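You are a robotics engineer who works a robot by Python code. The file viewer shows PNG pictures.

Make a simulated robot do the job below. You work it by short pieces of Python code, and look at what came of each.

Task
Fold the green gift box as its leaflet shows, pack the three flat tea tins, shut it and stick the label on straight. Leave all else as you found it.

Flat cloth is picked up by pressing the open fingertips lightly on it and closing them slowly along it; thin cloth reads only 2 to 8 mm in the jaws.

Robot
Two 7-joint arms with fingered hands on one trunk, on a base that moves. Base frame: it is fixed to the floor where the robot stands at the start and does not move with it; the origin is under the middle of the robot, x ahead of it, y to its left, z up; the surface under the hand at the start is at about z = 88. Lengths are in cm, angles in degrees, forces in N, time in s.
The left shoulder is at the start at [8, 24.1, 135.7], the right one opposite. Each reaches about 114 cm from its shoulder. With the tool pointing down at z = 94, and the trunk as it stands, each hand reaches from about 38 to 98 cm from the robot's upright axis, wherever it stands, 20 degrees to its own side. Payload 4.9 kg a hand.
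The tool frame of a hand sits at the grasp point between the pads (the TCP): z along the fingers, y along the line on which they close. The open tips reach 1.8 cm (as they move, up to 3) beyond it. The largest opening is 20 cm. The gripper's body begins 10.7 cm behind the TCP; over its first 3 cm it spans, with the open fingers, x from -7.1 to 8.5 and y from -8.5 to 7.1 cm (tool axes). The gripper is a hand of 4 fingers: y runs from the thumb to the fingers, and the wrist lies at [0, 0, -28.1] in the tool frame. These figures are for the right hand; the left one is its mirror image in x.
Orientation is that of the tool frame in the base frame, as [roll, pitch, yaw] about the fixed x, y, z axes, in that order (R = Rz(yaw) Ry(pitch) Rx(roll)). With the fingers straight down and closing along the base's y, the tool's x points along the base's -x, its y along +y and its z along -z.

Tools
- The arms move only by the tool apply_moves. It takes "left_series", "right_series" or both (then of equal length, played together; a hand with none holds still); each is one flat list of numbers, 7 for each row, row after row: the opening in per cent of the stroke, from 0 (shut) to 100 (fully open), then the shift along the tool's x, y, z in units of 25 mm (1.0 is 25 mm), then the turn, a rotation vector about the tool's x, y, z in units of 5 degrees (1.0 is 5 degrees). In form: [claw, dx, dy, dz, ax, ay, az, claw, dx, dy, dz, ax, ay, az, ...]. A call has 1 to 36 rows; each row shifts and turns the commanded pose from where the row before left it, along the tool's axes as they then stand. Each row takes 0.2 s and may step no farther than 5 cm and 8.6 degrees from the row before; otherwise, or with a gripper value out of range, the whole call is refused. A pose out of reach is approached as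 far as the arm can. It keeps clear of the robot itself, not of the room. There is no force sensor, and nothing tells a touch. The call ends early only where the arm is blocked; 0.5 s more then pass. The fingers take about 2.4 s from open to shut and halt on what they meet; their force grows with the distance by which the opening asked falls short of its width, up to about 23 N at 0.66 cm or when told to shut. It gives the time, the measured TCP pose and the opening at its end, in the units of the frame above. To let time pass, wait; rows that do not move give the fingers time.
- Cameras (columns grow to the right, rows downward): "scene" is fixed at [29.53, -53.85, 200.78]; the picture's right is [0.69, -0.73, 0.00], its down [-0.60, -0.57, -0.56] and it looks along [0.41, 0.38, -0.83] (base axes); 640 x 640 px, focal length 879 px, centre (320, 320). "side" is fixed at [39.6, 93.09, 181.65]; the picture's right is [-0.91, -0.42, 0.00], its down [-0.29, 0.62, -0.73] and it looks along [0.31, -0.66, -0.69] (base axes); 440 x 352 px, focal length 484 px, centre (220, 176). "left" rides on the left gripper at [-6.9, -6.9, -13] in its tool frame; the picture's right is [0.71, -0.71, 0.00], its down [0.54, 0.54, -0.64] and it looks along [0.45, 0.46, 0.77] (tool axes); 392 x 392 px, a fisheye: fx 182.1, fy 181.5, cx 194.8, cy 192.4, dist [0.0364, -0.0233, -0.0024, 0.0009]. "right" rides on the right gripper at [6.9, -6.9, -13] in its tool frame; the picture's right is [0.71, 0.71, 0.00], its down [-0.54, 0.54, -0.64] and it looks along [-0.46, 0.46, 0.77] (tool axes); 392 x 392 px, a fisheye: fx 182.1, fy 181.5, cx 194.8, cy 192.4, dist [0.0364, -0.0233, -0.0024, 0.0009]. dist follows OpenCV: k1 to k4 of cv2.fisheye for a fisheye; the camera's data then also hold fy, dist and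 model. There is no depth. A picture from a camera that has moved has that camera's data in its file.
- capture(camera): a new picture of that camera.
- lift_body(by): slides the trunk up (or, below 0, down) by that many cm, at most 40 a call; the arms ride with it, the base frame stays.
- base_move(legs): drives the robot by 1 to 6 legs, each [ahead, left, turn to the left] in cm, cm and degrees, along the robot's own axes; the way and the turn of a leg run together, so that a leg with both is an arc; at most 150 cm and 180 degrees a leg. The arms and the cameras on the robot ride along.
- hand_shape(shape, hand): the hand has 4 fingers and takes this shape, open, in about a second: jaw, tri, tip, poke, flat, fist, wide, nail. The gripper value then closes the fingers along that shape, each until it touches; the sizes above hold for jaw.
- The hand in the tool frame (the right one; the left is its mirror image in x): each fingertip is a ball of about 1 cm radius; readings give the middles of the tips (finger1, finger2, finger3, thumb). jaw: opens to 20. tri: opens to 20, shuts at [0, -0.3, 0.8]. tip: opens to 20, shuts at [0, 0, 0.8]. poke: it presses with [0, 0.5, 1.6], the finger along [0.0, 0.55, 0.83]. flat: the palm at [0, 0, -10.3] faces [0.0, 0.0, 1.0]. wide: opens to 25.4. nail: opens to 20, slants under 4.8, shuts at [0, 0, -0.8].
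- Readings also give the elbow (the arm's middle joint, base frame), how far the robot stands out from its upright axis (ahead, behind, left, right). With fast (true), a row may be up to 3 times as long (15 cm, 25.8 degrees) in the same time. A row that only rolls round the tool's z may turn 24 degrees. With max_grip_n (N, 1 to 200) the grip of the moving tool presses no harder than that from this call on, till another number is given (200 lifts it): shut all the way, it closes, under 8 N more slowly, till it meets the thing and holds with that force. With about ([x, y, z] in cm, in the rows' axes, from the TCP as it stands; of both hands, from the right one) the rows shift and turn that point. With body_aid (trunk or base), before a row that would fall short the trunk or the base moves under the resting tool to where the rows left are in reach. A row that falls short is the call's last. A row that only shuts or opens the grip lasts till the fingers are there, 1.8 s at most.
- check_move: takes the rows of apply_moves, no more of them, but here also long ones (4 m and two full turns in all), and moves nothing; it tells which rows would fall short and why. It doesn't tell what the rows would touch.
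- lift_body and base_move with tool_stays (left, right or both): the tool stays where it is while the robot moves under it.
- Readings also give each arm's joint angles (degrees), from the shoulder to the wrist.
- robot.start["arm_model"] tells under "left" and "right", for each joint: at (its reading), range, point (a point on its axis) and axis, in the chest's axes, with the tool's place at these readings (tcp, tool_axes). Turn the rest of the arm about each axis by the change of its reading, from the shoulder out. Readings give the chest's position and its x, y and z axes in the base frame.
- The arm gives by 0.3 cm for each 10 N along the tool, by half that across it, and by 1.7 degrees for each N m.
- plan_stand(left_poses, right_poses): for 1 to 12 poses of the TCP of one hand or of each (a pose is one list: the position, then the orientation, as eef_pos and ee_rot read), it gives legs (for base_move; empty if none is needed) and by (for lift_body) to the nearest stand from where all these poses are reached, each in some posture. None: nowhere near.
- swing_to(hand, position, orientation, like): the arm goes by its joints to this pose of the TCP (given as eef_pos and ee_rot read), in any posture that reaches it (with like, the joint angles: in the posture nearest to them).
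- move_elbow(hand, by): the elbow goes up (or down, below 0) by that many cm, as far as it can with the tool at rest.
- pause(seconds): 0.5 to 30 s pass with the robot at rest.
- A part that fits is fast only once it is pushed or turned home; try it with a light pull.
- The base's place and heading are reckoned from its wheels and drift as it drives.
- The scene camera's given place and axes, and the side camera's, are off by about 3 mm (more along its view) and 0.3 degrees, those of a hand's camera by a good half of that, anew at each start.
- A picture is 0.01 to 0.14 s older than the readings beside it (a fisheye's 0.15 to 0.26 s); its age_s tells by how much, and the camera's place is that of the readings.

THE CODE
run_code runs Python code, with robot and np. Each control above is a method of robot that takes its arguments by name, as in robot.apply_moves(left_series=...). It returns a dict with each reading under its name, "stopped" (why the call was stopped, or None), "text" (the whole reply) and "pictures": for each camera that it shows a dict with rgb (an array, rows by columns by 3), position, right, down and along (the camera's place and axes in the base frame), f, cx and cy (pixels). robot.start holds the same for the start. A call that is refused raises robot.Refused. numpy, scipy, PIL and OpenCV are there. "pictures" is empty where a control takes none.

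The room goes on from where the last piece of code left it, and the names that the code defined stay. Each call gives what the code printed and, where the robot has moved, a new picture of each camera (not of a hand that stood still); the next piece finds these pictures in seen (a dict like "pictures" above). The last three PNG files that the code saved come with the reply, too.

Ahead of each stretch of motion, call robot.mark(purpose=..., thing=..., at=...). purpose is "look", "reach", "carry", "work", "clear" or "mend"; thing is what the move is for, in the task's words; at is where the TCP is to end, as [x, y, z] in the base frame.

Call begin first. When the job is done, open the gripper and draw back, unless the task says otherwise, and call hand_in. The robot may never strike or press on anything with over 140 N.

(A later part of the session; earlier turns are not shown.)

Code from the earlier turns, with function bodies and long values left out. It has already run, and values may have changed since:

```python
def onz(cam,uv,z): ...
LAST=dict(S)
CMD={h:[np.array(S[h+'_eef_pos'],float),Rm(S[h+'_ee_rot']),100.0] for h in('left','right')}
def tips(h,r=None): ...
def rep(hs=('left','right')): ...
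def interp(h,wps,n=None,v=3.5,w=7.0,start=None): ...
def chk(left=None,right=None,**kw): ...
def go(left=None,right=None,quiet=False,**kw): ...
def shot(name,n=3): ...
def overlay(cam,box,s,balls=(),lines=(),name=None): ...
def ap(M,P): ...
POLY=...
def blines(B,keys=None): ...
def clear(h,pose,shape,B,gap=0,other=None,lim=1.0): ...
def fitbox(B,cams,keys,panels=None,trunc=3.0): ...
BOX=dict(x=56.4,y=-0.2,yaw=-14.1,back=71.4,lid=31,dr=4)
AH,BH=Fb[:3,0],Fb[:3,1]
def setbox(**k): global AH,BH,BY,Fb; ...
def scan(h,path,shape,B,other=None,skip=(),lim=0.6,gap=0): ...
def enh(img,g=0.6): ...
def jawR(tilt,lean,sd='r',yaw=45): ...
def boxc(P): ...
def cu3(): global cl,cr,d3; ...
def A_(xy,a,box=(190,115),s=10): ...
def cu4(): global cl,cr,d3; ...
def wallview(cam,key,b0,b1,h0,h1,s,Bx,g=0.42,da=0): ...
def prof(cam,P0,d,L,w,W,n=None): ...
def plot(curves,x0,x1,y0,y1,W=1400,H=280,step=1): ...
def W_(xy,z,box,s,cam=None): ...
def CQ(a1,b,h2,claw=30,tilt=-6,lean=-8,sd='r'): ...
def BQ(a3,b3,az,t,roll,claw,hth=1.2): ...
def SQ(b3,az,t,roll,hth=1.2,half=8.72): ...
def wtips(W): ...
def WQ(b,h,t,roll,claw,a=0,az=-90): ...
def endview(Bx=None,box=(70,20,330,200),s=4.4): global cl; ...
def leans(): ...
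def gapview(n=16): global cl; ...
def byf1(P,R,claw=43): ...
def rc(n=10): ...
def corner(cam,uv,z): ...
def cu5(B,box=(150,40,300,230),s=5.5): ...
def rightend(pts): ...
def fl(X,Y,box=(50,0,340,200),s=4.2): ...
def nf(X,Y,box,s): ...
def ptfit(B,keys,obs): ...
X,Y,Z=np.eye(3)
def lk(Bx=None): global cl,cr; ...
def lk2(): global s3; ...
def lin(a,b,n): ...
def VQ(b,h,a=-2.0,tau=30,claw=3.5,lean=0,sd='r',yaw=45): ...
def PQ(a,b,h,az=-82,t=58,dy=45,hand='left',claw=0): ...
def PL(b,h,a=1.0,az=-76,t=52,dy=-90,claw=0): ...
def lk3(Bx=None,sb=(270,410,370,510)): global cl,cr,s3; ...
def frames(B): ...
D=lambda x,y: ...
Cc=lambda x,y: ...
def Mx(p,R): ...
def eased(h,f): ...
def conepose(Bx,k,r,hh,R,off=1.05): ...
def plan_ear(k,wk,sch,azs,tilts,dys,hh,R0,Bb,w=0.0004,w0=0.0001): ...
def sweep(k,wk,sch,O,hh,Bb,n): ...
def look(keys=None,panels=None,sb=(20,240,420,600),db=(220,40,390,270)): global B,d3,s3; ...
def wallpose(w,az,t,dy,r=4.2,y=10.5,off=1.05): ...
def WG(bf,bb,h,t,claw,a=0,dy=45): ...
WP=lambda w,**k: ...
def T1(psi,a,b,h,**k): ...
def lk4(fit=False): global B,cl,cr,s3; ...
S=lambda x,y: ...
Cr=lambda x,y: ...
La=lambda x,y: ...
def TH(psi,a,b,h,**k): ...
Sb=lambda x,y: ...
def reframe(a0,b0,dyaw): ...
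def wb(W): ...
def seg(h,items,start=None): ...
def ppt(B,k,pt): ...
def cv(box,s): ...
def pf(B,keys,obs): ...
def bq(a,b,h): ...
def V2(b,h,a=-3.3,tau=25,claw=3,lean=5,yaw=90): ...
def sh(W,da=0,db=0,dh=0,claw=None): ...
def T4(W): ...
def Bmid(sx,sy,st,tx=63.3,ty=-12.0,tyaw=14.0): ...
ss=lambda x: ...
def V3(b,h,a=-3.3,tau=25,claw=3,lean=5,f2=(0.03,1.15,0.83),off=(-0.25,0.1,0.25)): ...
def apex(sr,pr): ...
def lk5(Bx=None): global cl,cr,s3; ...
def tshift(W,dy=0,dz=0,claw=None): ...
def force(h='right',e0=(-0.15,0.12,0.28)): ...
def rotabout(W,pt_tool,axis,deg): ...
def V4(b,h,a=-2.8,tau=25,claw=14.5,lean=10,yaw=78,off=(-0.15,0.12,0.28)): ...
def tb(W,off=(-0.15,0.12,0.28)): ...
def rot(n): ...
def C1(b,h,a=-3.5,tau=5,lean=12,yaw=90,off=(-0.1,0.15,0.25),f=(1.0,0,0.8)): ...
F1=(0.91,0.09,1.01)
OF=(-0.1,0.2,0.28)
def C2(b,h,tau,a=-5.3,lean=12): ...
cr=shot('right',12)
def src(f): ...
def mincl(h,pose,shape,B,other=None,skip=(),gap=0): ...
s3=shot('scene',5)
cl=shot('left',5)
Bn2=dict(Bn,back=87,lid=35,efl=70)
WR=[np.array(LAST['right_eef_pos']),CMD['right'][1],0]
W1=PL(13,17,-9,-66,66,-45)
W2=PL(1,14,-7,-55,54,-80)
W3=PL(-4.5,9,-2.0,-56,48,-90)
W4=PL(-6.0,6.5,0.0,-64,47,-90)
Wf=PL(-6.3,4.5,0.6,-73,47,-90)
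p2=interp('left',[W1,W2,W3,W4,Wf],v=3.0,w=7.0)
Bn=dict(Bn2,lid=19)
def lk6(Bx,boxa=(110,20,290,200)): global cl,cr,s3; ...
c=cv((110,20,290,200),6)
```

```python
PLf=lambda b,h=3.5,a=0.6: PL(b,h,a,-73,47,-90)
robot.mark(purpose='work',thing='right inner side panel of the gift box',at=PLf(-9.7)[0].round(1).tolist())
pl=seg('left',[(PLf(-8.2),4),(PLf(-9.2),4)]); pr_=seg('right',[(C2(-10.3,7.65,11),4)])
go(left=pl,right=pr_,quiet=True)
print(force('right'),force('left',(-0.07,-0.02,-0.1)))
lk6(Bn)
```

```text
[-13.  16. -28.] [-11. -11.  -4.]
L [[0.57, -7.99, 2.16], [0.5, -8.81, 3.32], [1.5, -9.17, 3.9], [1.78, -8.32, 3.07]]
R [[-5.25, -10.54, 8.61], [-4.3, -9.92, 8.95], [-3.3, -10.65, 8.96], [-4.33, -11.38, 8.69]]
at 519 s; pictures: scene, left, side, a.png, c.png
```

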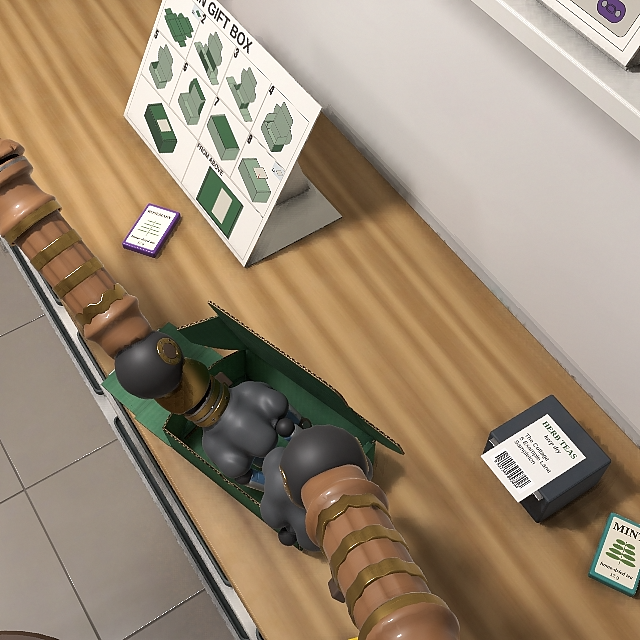

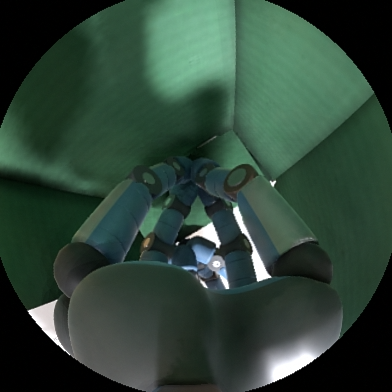

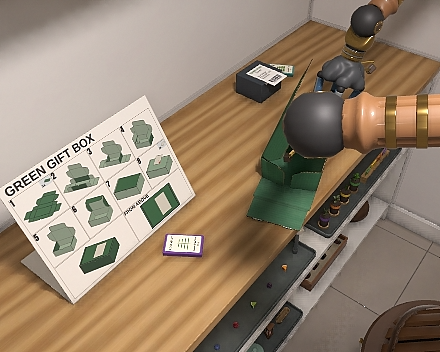

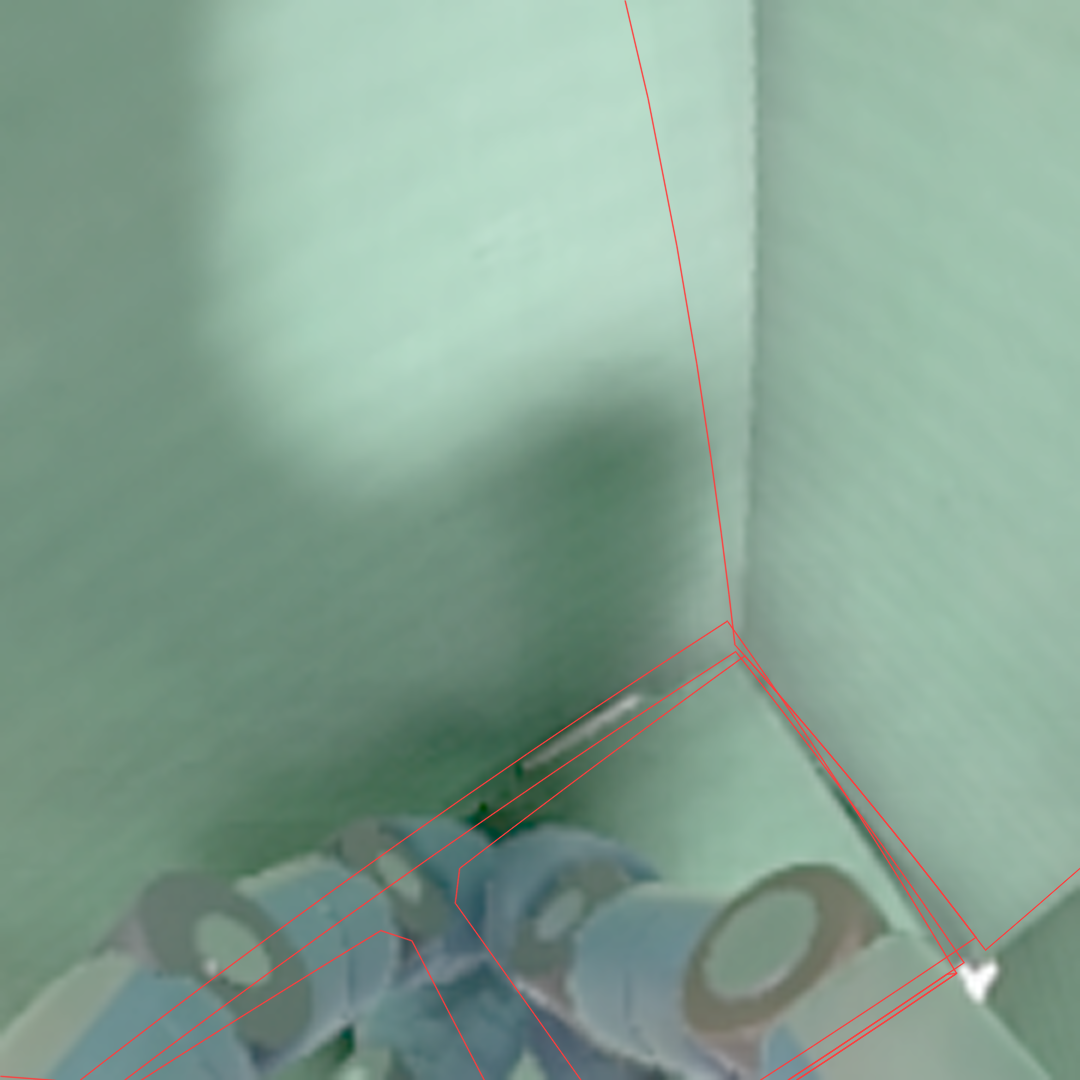

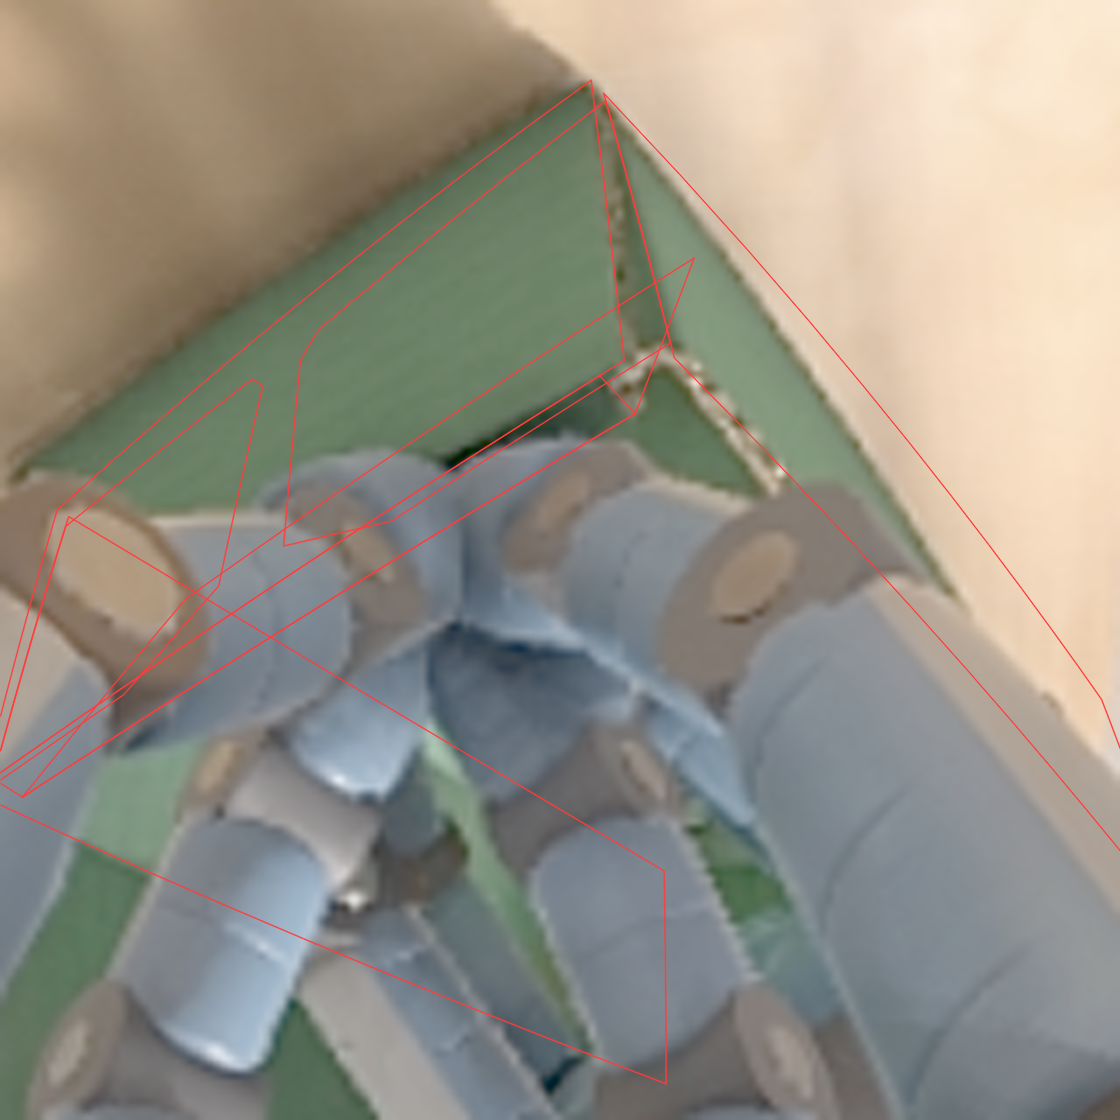

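```python
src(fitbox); print({k:POLY[k] for k in ('front','back','lid','ir','sr','pr','sl','pl','il','tuck')})
Bt=dict(Bn,yaw=2.0,x=64.0,y=-13.7,lid=12)
overlay(dict(s3,rgb=enh(s3['rgb'],0.6)),(80,280,420,560),3,lines=blines(Bt,('lid','dl','dr','tuck','front','back','efl','ebl','sl','il')),name='b.png')
overlay(dict(cl,rgb=enh(cl['rgb'],0.45)),(0,0,392,300),3,lines=blines(Bt,('lid','front','back','ir','base')),name='a.png')
overlay(dict(cr,rgb=enh(cr['rgb'],0.45)),(100,70,330,260),5,lines=blines(Bt,('front','sr','pr','ir')),name='c.png')
```

```text
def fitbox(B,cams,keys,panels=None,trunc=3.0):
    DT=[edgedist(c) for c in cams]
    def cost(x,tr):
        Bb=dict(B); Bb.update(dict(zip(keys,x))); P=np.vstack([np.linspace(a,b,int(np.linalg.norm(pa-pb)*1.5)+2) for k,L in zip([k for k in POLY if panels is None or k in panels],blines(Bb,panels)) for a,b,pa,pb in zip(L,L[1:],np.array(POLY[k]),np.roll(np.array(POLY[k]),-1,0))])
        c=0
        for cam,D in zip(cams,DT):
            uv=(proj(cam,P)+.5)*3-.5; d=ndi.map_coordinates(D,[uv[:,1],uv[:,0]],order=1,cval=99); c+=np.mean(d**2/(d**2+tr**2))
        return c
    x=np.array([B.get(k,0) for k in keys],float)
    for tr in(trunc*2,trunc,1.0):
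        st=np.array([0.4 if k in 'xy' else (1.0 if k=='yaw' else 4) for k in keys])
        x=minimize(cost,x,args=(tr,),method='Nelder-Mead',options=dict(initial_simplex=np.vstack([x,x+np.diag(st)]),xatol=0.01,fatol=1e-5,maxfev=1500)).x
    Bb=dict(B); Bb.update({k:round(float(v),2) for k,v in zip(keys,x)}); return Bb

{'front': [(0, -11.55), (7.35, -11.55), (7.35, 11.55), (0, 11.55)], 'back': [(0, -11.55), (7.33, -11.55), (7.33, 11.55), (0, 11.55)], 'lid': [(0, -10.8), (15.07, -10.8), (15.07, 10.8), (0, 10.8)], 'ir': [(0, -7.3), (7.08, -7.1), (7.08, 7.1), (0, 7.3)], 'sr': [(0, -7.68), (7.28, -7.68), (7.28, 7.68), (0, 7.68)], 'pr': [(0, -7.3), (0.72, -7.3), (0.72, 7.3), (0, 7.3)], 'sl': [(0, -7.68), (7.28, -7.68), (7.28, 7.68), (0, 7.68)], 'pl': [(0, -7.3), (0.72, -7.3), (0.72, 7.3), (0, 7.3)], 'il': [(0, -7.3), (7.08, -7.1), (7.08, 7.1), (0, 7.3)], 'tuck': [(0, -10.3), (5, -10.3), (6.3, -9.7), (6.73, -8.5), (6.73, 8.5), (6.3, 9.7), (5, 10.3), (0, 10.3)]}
at 519 s; pictures: b.png, a.png, c.png
```

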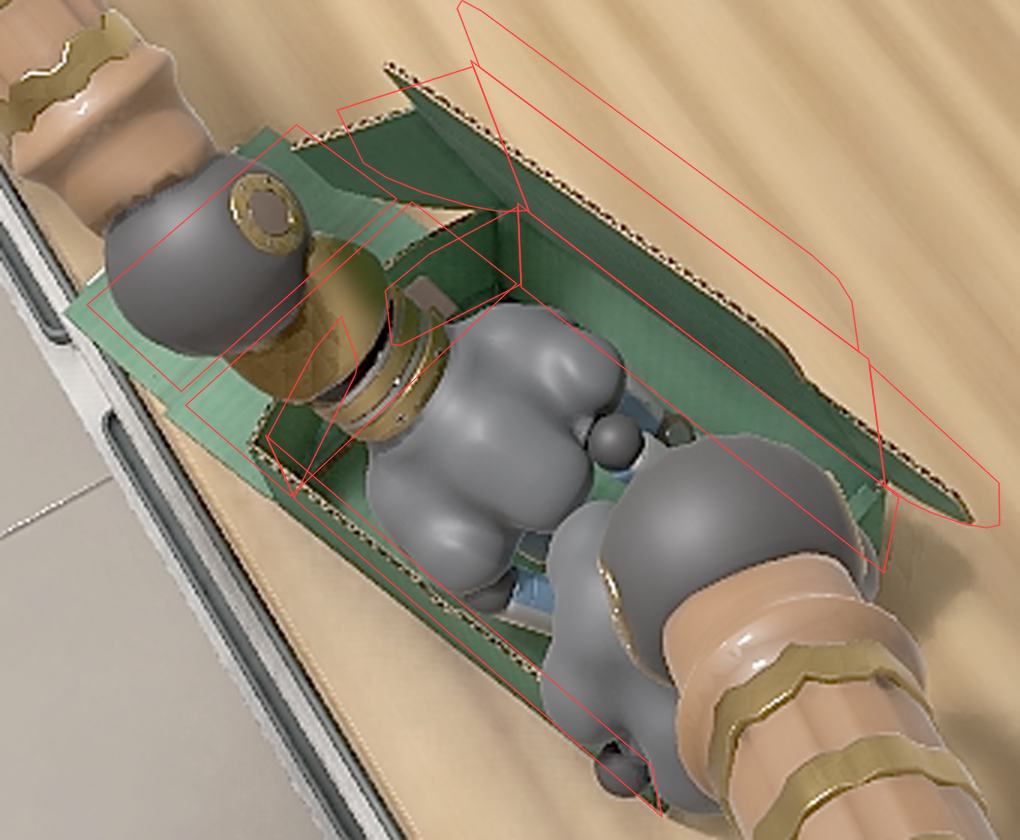

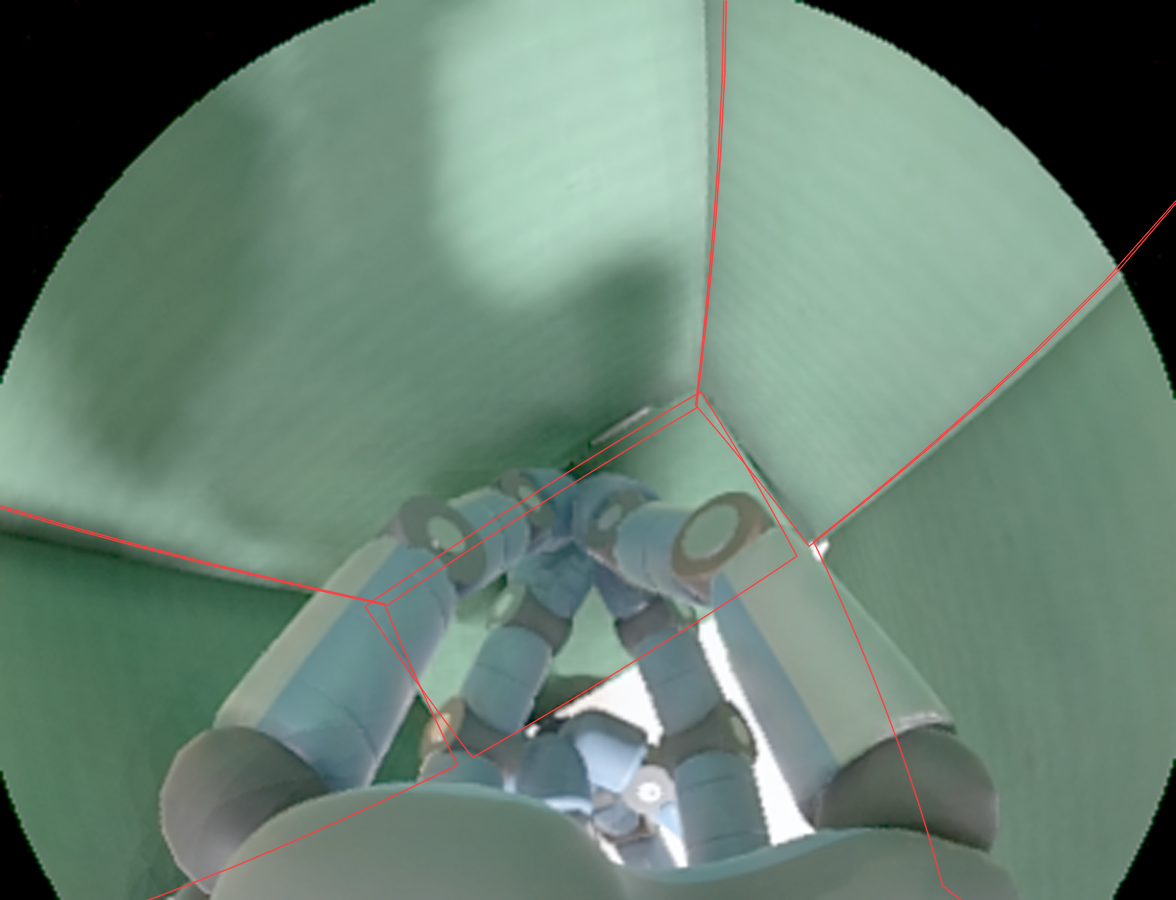

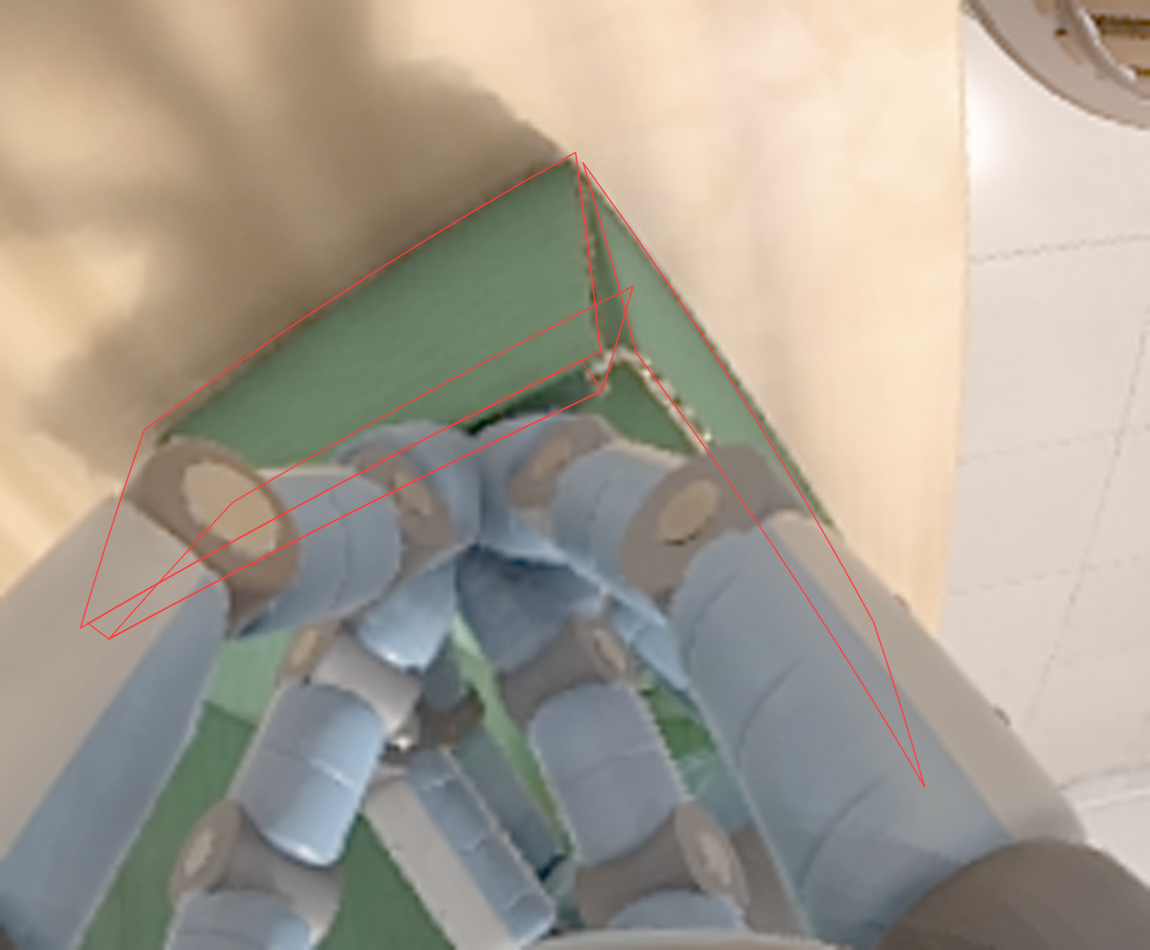

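```python
cs=cv((80,280,420,560),3); ca=cv((0,0,392,300),3); cc=cv((100,70,330,260),5)
print(POLY['il'],frames(Bt)['il'][:3,:3].round(2), [boxc(p).round(1).tolist() for p in blines(Bt,['il'])[0]], [boxc(p).round(1).tolist() for p in blines(Bt,['front'])[0]],[boxc(p).round(1).tolist() for p in blines(Bt,['back'])[0]],[boxc(p).round(1).tolist() for p in blines(Bt,['sr'])[0]],[boxc(p).round(1).tolist() for p in blines(Bt,['tuck'])[0]])
```

```text
[(0, -7.3), (7.08, -7.1), (7.08, 7.1), (0, 7.3)] [[-0.03 -1.   -0.  ]
 [ 1.   -0.03  0.01]
 [-0.01  0.    1.  ]] [[11.2, 17.6, -0.1], [12.0, 24.7, -0.1], [-2.0, 26.7, -0.1], [-3.2, 19.7, -0.1], [11.2, 17.6, -0.1]] [[-4.8, 11.5, 0.0], [-5.3, 11.6, 7.3], [-8.6, -11.2, 7.3], [-8.1, -11.3, 0.0], [-4.8, 11.5, 0.0]] [[7.1, -13.5, 0.0], [7.5, -13.6, 7.3], [10.8, 9.3, 7.3], [10.4, 9.3, 0.0], [7.1, -13.5, 0.0]] [[-8.2, -11.6, 0.0], [-8.2, -11.6, 7.3], [7.0, -13.8, 7.3], [7.0, -13.8, 0.0], [-8.2, -11.6, 0.0]] [[5.3, -12.0, 22.2], [4.5, -11.9, 27.1], [4.4, -11.3, 28.4], [4.5, -10.1, 28.8], [7.0, 6.8, 28.8], [7.2, 7.9, 28.4], [7.5, 8.5, 27.1], [8.3, 8.4, 22.2], [5.3, -12.0, 22.2]]
at 519 s; pictures: none, as the robot has not moved
```

```python
obs=[(s3,'il',(7.08,7.1),cs(268,127)),(s3,'il',(7.08,-7.1),cs(66,315)),(s3,'front',(7.35,11.55),cs(250,445)),(s3,'front',(0,11.55),cs(272,498)),
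     (s3,'back',(7.33,-11.55),cs(498,210)),(s3,'tuck',(6.5,-9.2),cs(388,66)),
     (cr,'sr',(0,-7.68),cc(572,160)),(cr,'sr',(7.28,-7.68),cc(596,345)),(cr,'front',(7.35,-11.55),cc(628,352)),(cl,'back',(7.33,11.55),ca(818,548))]
for c_,k,p,uv in obs: print(k,p,boxc(ap(frames(Bt)[k],(p[0],p[1],0))).round(1),end='; ')
print()
Bq=pf(Bt,['x','y','yaw','front','back','lid','sr'],obs)
```

```text
il (7.08, 7.1) [-2.  26.7 -0.1]; il (7.08, -7.1) [12.  24.7 -0.1]; front (7.35, 11.55) [ -8.6 -11.2   7.3]; front (0, 11.55) [ -8.1 -11.3   0. ]; back (7.33, -11.55) [  7.5 -13.6   7.3]; tuck (6.5, -9.2) [  4.5 -10.8  28.6]; sr (0, -7.68) [ -8.2 -11.6   0. ]; sr (7.28, -7.68) [ -8.2 -11.6   7.3]; front (7.35, -11.55) [-5.3 11.6  7.3]; back (7.33, 11.55) [10.8  9.3  7.3]; 
{'x': 70.11, 'y': 1.17, 'yaw': -35.96, 'front': 67.17, 'back': 90.08, 'lid': 26.58, 'sr': -67.9} [[-0.5, -84.8], [152.1, -159.7], [0.0, -0.5], [19.9, 0.4], [51.0, 53.4], [0.5, 19.3], [53.8, 90.3], [46.5, 18.9], [24.9, 116.0], [168.1, -192.6]]
at 519 s; pictures: none, as the robot has not moved
```

```python
def pf2(Bx,keys,obs):
    """obs: (cam,panel,(u,|v|),side,pix) side in L,R,F,B"""
    F=frames(Bx); o=[]
    yw=np.radians(Bx['yaw']); A_=np.array([np.cos(yw),np.sin(yw),0]); B_=np.array([-np.sin(yw),np.cos(yw),0])
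    for c_,k,(u,v),sd_,uv in obs:
        if sd_:
            d={'L':B_,'R':-B_,'B':A_,'F':-A_}[sd_]
            v=v if ap(F[k],(u,v,0))@d>ap(F[k],(u,-v,0))@d else -v
        o.append((c_,k,(u,v),uv))
    return pf(Bx,keys,o)
obs=[(s3,'il',(7.08,7.1),'B',cs(268,127)),(s3,'il',(7.08,7.1),'F',cs(66,315)),(s3,'front',(7.35,11.55),'L',cs(250,445)),(s3,'front',(0,11.55),'L',cs(272,498)),
     (s3,'back',(7.33,11.55),'L',cs(498,210)),(s3,'tuck',(6.5,9.2),'L',cs(388,66)),
     (cr,'sr',(0,7.68),'F',cc(572,160)),(cr,'sr',(7.28,7.68),'F',cc(596,345)),(cr,'front',(7.35,11.55),'R',cc(628,352)),(cl,'back',(7.33,11.55),'R',ca(818,548))]
Bq=pf2(Bt,['x','y','yaw','front','back','lid','sr'],obs)
overlay(dict(s3,rgb=enh(s3['rgb'],0.6)),(80,280,420,560),3,lines=blines(Bq,('lid','dl','dr','tuck','front','back','efl','ebl','sl','il')),name='b.png')
WL=[np.array(LAST['left_eef_pos']),CMD['left'][1],0]; WR=[np.array(LAST['right_eef_pos']),CMD['right'][1],0]
print(clear('left',WL,'jaw',Bq,other=('right',WR,'jaw',0),lim=1.2))
def inbox(Bx,p):
    yw=np.radians(Bx['yaw']); d=np.array(p)-np.array([Bx['x'],Bx['y'],88.1]); return np.array([d[0]*np.cos(yw)+d[1]*np.sin(yw),-d[0]*np.sin(yw)+d[1]*np.cos(yw),d[2]])
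print('L',[inbox(Bq,p).round(2).tolist() for p in tips('left')]); print('R',[inbox(Bq,p).round(2).tolist() for p in tips('right')])
c=cv((110,20,290,200),6)
for uv in [(527,767),(637,698)]: print([inbox(Bq,onz(cl,c(*uv),88.1+h)).round(2) for h in (0.1,0.3)])
```

```text
{'x': 63.69, 'y': -13.25, 'yaw': 3.86, 'front': 85.73, 'back': 87.97, 'lid': 19.72, 'sr': 87.31} [[0.7, 1.5], [-0.2, 0.8], [0.3, -0.6], [3.2, 2.8], [-1.1, -1.6], [1.5, 0.9], [1.0, 0.1], [-1.0, 0.7], [2.2, 1.8], [-1.8, -1.7]]
body/front:-0.1 body/lid:1.1 f1_tip/ir:0.5 f2_tip/ir:-0.1 f3_tip/ir:-0.0 th_tip/ir:0.6 f2/OTHER:0.4 f3/OTHER:1.2 body/OTHER:0.1
L [[0.48, -7.49, 2.16], [0.5, -8.31, 3.32], [1.53, -8.56, 3.9], [1.72, -7.69, 3.07]]
R [[-5.02, -10.67, 8.61], [-4.14, -9.95, 8.95], [-3.07, -10.56, 8.96], [-4.01, -11.41, 8.69]]
[array([ 2.97, -9.87,  0.1 ]), array([ 2.93, -9.39,  0.3 ])]
[array([ 5.36, -9.85,  0.1 ]), array([ 5.26, -9.37,  0.3 ])]
at 519 s; pictures: b.png
```

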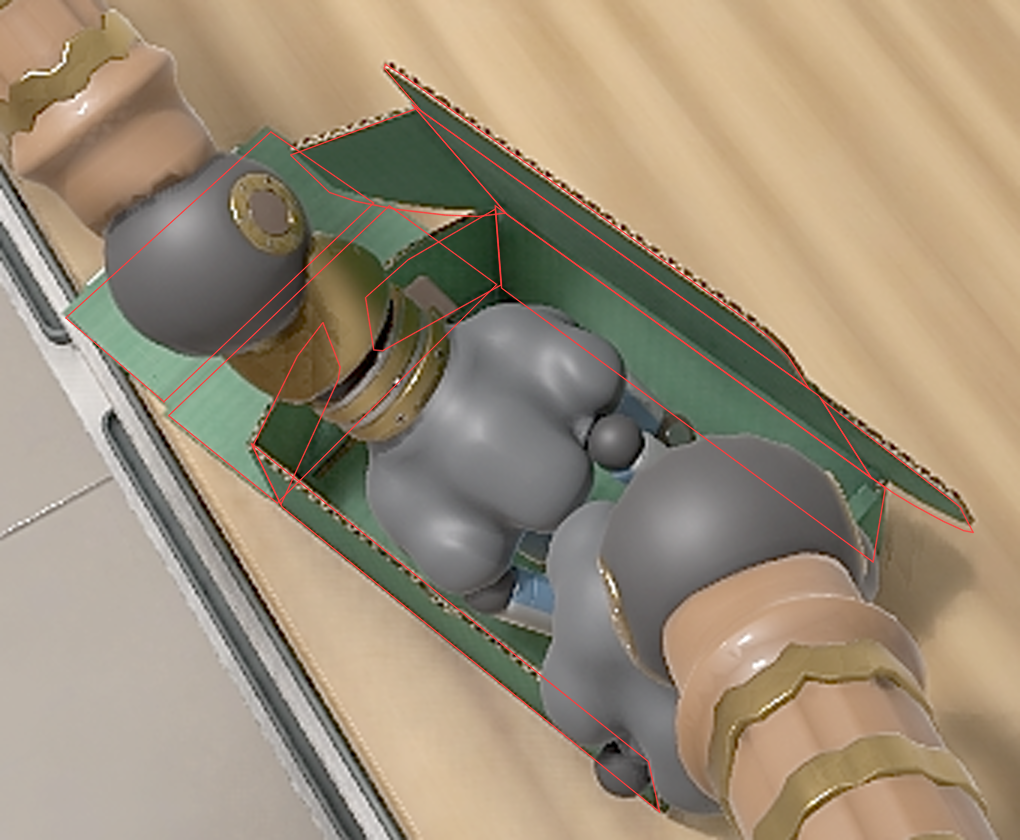

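```python
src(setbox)
B=dict(Bq,pr=82,ir=76,sr=88)
setbox(x=B['x'],y=B['y'],yaw=B['yaw']); print(BOX['x'],BOX['yaw'],AH,BH)
print([boxc(p).round(2).tolist() for p in tips('left')])
res=[]
for a in (-4,-3,-2,-1):
  for az in (-100,-95,-90,-85,-80,-75):
    for t in (46,50,54,58):
      for h in (3.0,3.6):
          m=9;k_=None
          for b in (-8.3,-9.9):
            W=PL(b,h,a,az,t,-90); o=mincl('left',W,'jaw',B,('right',WR,'jaw',0),skip=('ir','base','sr','pr','efr','ebr'))
            o['OTHER']+=0
            o['lid']+=1; o['tuck']+=1; o['dl']+=1
            k=min(o,key=o.get)
            if o[k]<m: m=o[k];k_=k
          res.append((round(float(m),2),k_,a,az,t,h))
res.sort(reverse=True)
for a in (-4,-3,-2,-1):
    for r in [r for r in res if r[2]==a][:3]: print(r)
```

```text
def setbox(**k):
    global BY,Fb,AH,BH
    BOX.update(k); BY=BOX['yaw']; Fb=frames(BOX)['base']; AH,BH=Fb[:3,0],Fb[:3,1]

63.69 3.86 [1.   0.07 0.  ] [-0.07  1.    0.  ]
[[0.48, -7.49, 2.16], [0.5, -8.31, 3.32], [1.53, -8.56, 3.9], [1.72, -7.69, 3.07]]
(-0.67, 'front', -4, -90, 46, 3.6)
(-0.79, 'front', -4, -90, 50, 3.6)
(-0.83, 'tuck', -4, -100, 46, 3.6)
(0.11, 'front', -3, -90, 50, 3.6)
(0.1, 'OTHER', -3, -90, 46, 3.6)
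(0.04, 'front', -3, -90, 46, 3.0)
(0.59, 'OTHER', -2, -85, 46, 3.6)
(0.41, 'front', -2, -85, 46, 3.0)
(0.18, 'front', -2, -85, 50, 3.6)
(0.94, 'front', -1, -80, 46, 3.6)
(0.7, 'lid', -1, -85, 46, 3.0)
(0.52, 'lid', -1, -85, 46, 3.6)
at 519 s; pictures: none, as the robot has not moved
```

```python
PLg=lambda b,h=3.4,a=-2.2: PL(b,h,a,-86,46.5,-90)
for b in (-8.0,-9.0,-9.9): print(b,tb(PLg(b),(0,0,0)),clear('left',PLg(b),'jaw',B,other=('right',WR,'jaw',0),lim=0.8))
pl=seg('left',[(sh(PLg(-7.6,3.5,-0.8),0),2),(PLg(-7.9),2),(PLg(-9.0),4)])
scan('left',pl,'jaw',B,other=('right',WR,'jaw',0),lim=0.0,skip=('tip/ir',))
RC=CMD['right']; pr_=seg('right',[(sh(RC,dh=-0.45,db=-0.1),3)])
r=chk(left=pl,right=pr_)
```

```text
-8.0 [[-1.68, -8.27, 3.7], [-2.73, -7.66, 2.97], [-1.78, -6.9, 2.25], [-0.73, -7.52, 2.97]] f2/front:0.5 body/front:0.7 body/lid:0.6 wrist/dl:0.7 f2_tip/ir:0.5 f3_tip/ir:0.2 th_tip/ir:0.6 f3/OTHER:0.0
-9.0 [[-1.68, -9.27, 3.7], [-2.73, -8.66, 2.97], [-1.78, -7.9, 2.25], [-0.73, -8.52, 2.97]] f2/front:0.5 body/front:0.7 body/lid:0.6 wrist/dl:0.7 f1_tip/ir:-0.0 f2_tip/ir:-0.4 f3_tip/ir:-0.7 th_tip/ir:-0.3 f3/OTHER:-0.7 f3_tip/OTHER:0.7 body/OTHER:0.5
-9.9 [[-1.68, -10.17, 3.7], [-2.73, -9.56, 2.97], [-1.78, -8.8, 2.25], [-0.73, -9.42, 2.97]] f2/front:0.5 body/front:0.7 body/lid:0.6 wrist/tuck:0.6 f3_tip/efr:0.2 f3_tip/sr:0.7 f1_tip/ir:-0.9 f2_tip/ir:-1.0 f3/ir:0.4 f3_tip/ir:-0.8 th_tip/ir:-1.1 f2/OTHER:0.3 f3/OTHER:-1.4 f3_tip/OTHER:0.3 body/OTHER:-0.4
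1 [ 63.8 -19.9  91.7] body/lid:-0.8 wrist/dl:-0.3
2 [ 63.1 -20.1  91.7] body/lid:-0.1
4 [ 62.4 -20.5  91.6] f3/OTHER:-0.1
5 [ 62.4 -20.8  91.6] f3/OTHER:-0.3
6 [ 62.4 -21.1  91.6] f3/OTHER:-0.5
7 [ 62.5 -21.4  91.6] f3/OTHER:-0.7
every row is in reach
left fingertips at the last pose, as now bent (base frame): [[62.0, -21.4, 90.2], [61.7, -22.2, 91.3], [62.7, -22.8, 91.9], [63.1, -21.9, 91.0]]
right fingertips at the last pose, as now bent (base frame): [[59.3, -23.9, 95.4], [60.2, -23.1, 95.7], [61.3, -23.8, 95.8], [60.3, -24.6, 95.5]]
at 519 s; pictures: scene, side
```

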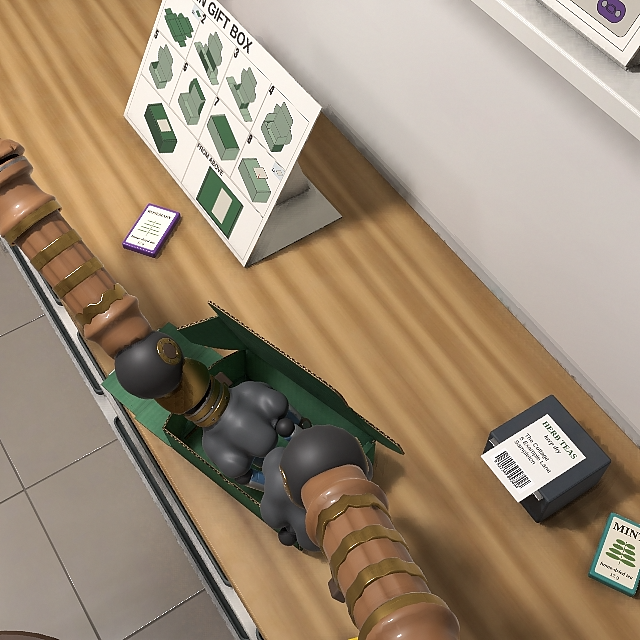

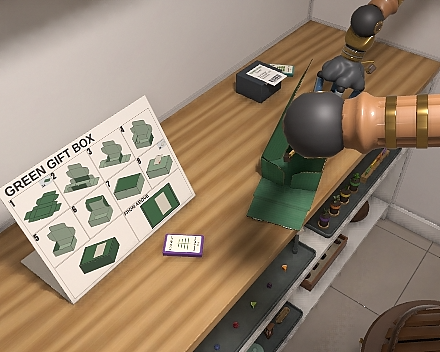

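```python
pl=seg('left',[(PLg(-7.8),4),(PLg(-9.0),4)])
robot.mark(purpose='work',thing='right inner side panel of the gift box',at=PLg(-9.7)[0].round(1).tolist())
go(left=pl,right=pr_,quiet=True)
print(force('right'),force('left',(-0.07,-0.02,-0.1)))
def lk7(Bx):
    global s3,cl,cr
    s3=shot('scene',5); cl=shot('left',8); cr=shot('right',6)
    print('L',[boxc(p).round(2).tolist() for p in tips('left')])
    print('R',[boxc(p).round(2).tolist() for p in tips('right')])
    overlay(dict(s3,rgb=enh(s3['rgb'],0.6)),(80,280,420,560),3,lines=blines(Bx,('lid','front','back','sl','il')),name='b.png')
    overlay(dict(cl,rgb=enh(cl['rgb'],0.42)),(90,80,310,260),5,lines=blines(Bx,('base','back','ir')),name='a.png')
    overlay(dict(cr,rgb=enh(cr['rgb'],0.45)),(130,90,290,250),7,lines=blines(Bx,('front','sr','pr','ir')),name='c.png')
lk7(B)
```

```text
[-16.   4. -44.] [ -0. -32.   7.]
L [[-2.17, -7.35, 2.01], [-2.53, -8.17, 3.12], [-1.53, -8.73, 3.74], [-1.06, -7.96, 2.91]]
R [[-5.11, -10.53, 8.58], [-4.17, -9.73, 8.87], [-3.08, -10.56, 8.94], [-4.02, -11.4, 8.68]]
at 521 s; pictures: scene, left, side, b.png, a.png, c.png
```

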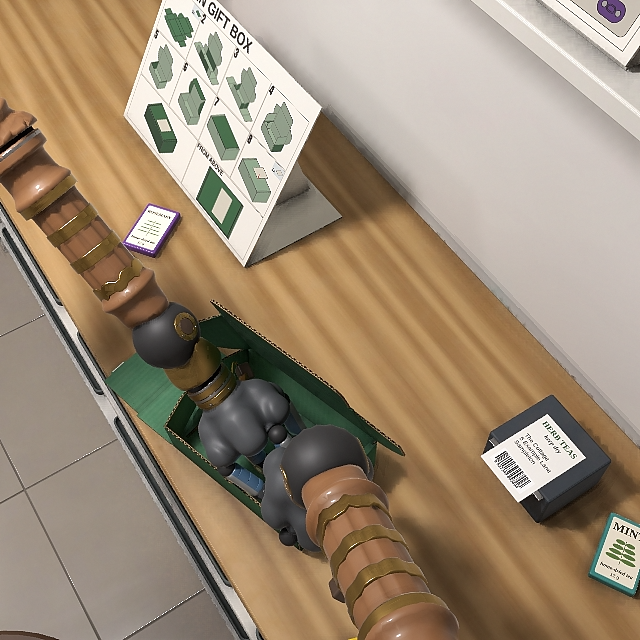

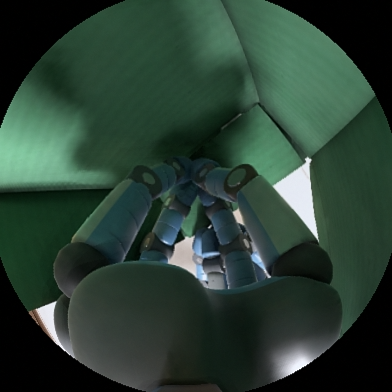

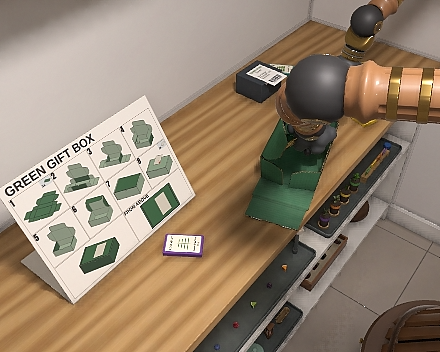

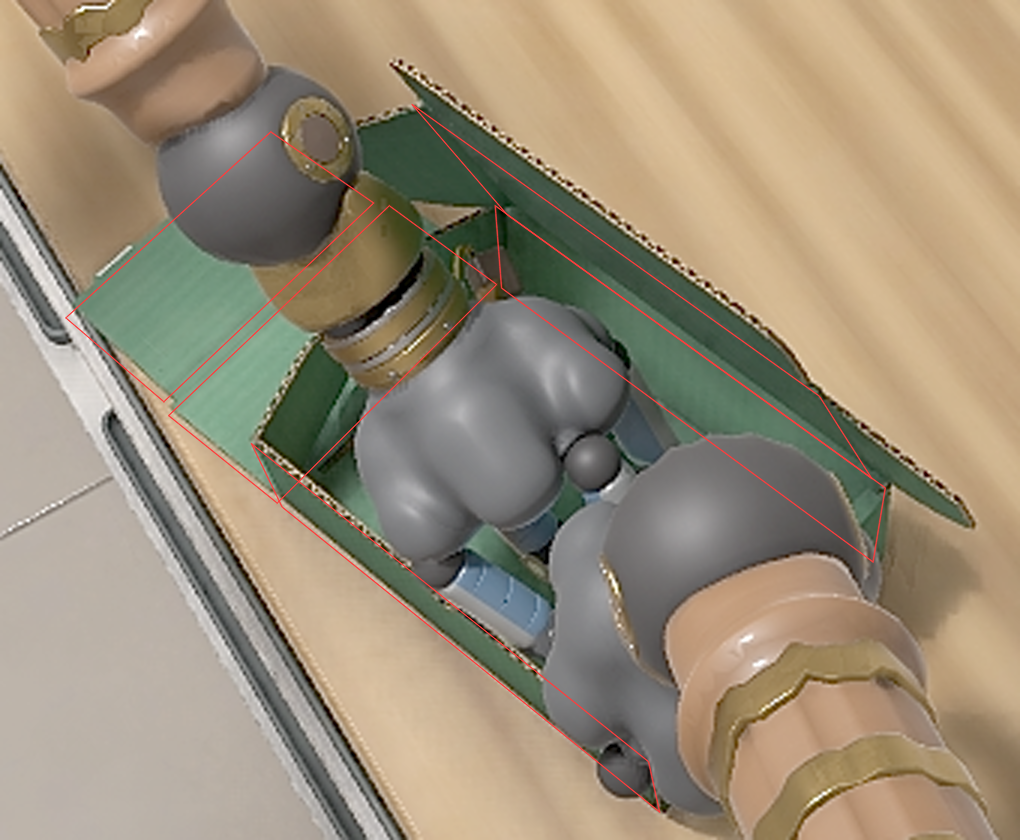

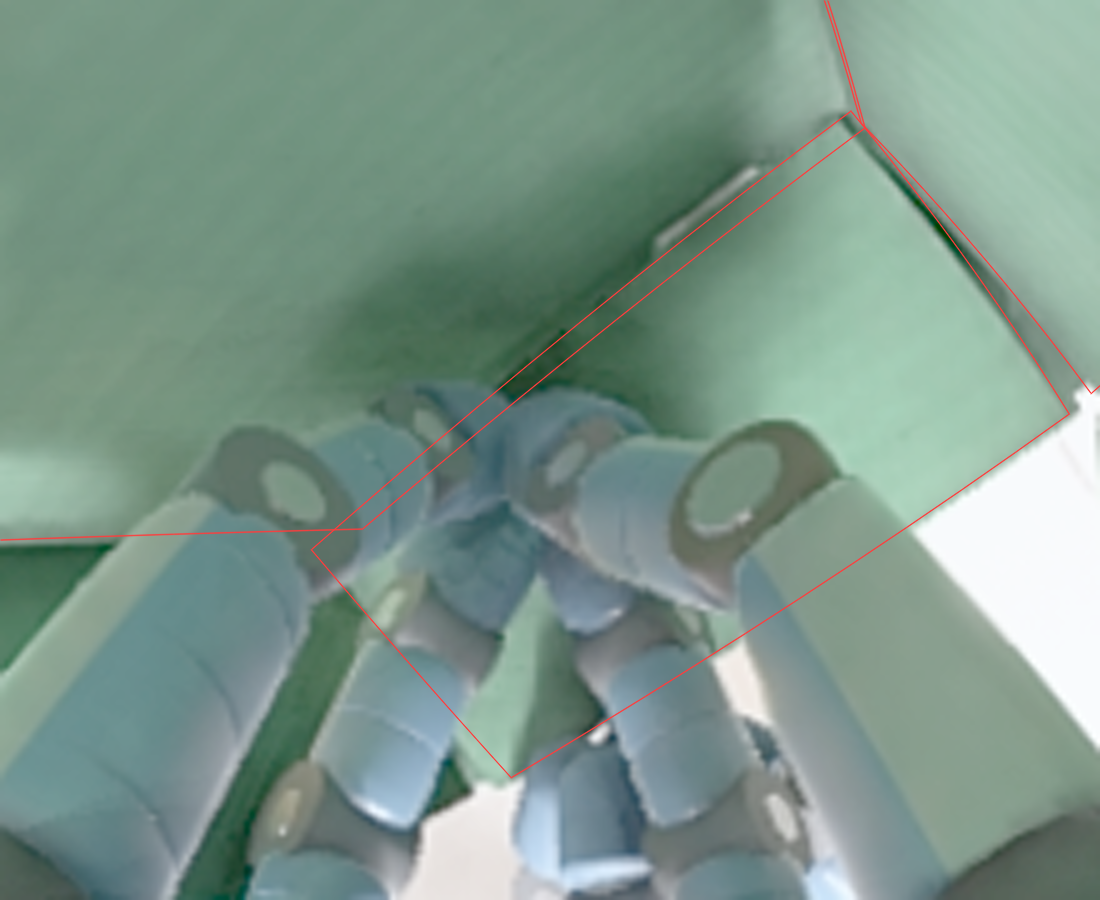

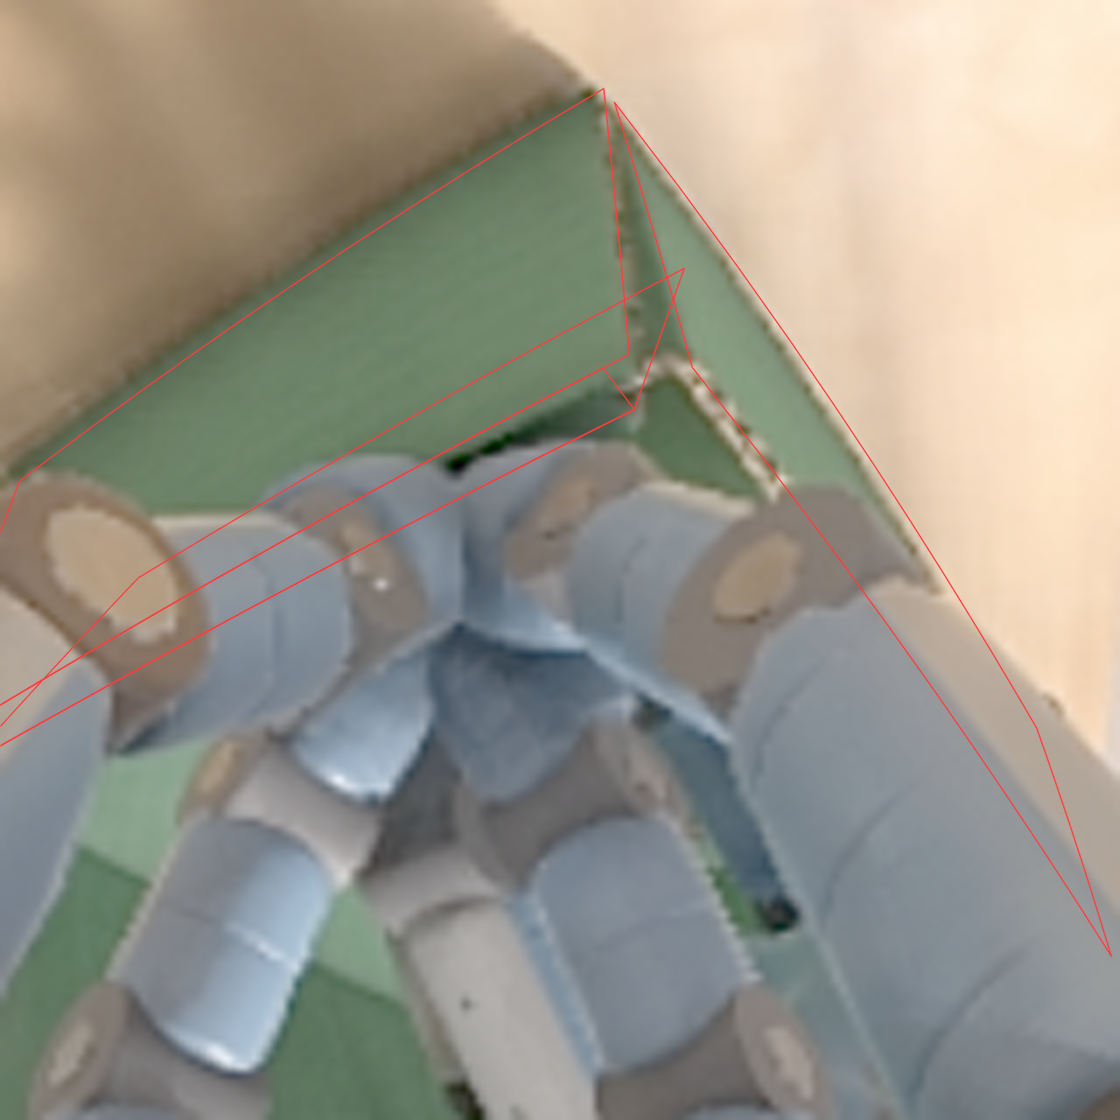

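```python
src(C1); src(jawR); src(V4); print(OF,F1)
cs=cv((80,280,420,560),3); cc=cv((130,90,290,250),7); ca=cv((90,80,310,260),5)
obs=[(s3,'il',(7.08,7.1),'F',cs(73,310)),(s3,'front',(7.35,11.55),'L',cs(256,441)),(s3,'back',(7.33,11.55),'L',cs(503,208)),(s3,'tuck',(6.5,9.2),'L',cs(394,62)),
     (cr,'sr',(0,7.68),'F',cc(598,93)),(cr,'sr',(7.28,7.68),'F',cc(636,368)),(cr,'front',(7.35,11.55),'R',cc(674,364)),(cl,'back',(7.33,11.55),'R',ca(1088,392))]
Bq=pf2(B,['x','y','yaw','front','back','lid','sr'],obs)
for uv in [(657,247),(757,172)]: print([inbox(Bq,onz(cl,ca(*uv),88.1+h)).round(2) for h in (0.1,0.3)])
print('L',[inbox(Bq,p).round(2).tolist() for p in tips('left')]); print('R',[inbox(Bq,p).round(2).tolist() for p in tips('right')])
rep(['left','right'])
```

```text
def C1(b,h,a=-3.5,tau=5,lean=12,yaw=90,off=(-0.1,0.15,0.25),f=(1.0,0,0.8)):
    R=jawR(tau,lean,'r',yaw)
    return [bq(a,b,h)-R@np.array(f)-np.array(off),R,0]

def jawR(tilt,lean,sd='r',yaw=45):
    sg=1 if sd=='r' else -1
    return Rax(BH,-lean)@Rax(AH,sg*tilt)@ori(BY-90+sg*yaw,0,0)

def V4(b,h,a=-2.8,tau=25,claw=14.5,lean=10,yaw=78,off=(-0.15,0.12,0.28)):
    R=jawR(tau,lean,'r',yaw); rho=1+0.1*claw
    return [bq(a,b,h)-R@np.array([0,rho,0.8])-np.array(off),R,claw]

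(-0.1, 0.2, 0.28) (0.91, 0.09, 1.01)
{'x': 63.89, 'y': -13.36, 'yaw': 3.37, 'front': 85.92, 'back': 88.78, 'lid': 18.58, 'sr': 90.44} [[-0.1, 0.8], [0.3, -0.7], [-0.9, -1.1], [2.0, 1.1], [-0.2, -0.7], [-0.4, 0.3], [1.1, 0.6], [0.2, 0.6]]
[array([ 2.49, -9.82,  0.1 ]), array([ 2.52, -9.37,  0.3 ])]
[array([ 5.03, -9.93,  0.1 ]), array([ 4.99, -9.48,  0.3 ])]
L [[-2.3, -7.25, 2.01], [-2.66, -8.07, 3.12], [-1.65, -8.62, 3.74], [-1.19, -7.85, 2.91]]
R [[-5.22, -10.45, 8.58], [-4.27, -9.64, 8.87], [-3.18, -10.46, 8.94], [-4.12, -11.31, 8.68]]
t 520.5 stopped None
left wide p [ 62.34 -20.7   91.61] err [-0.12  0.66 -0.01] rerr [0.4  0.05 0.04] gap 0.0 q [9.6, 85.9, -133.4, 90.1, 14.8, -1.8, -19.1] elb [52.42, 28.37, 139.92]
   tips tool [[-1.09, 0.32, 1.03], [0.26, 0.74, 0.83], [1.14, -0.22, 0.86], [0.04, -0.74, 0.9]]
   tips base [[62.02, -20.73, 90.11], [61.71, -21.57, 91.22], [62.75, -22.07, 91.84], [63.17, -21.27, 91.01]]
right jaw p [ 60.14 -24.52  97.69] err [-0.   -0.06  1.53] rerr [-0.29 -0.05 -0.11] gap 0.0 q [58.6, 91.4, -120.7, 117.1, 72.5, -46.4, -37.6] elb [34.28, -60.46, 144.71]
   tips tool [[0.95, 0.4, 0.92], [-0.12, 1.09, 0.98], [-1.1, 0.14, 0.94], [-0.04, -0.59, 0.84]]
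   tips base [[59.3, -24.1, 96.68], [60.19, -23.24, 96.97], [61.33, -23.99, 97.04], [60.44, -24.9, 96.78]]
at 521 s; pictures: none, as the robot has not moved
```

```python
B=dict(Bq,pr=85,ir=77)
setbox(x=B['x'],y=B['y'],yaw=B['yaw'])
def RT(b,h,tau,lean=7,claw=11,a=-3.6,press=0,off=(-0.15,0.12,0.28),yaw=90):
    R=jawR(tau,lean,'r',yaw); rho=1+0.1*claw
    return [bq(a,b,h)-R@np.array([0,-rho,0.8])-np.array(off)-press*Z,R,claw]
RC=CMD['right']
Ra=sh(RC,dh=0.8)
Rb=RT(-12.6,8.45,11,9,a=-3.9,press=0.4,yaw=94)
Rc=RT(-12.95,7.85,36,7)
for W in (Ra,Rb,Rc): print(tb(W))
for b in (-7.6,-9.7): print(b,clear('left',PLg(b),'jaw',B,other=('right',[Rb[0]+0.6*Z,Rb[1],11],'jaw',2.2),lim=0.3),'||',clear('left',PLg(b),'jaw',B,other=('right',[Rc[0]+0.3*Z,Rc[1],11],'jaw',2.2),lim=0.3))
pr_=seg('right',[(Ra,3),(Rb,3)])+[Rb]*2+seg('right',[(Rc,5)],start=Rb)
scan('right',[[w[0]+0.3*Z,w[1],w[2]] for w in pr_],'jaw',B,gap=2.2,lim=0.5,skip=('tip/',))
r=chk(right=pr_)
```

```text
[[-5.37, -10.68, 8.17], [-4.55, -9.59, 8.56], [-3.42, -10.45, 8.58], [-4.24, -11.53, 8.19]]
[[-6.17, -10.69, 8.07], [-4.31, -8.49, 8.79], [-2.04, -10.4, 8.78], [-3.9, -12.6, 8.05]]
[[-5.83, -11.25, 8.82], [-3.9, -9.55, 10.3], [-1.67, -11.25, 9.33], [-3.6, -12.95, 7.85]]
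-7.6 f3/OTHER:-0.7 body/OTHER:0.1 || f3/OTHER:0.1
-9.7 f1_tip/ir:-0.3 f2_tip/ir:-0.8 f3_tip/ir:-1.1 th_tip/ir:-0.7 f2/OTHER:-0.3 f3/OTHER:-1.8 f3_tip/OTHER:0.2 body/OTHER:-1.9 || f1_tip/ir:-0.3 f2_tip/ir:-0.8 f3_tip/ir:-1.1 th_tip/ir:-0.7 f3/OTHER:-1.6
every row is in reach
right fingertips at the last pose, as now bent (base frame): [[60.0, -24.4, 97.2], [61.0, -23.8, 97.7], [62.0, -24.5, 97.3], [61.0, -25.2, 96.8]]
at 521 s; pictures: scene, side
```

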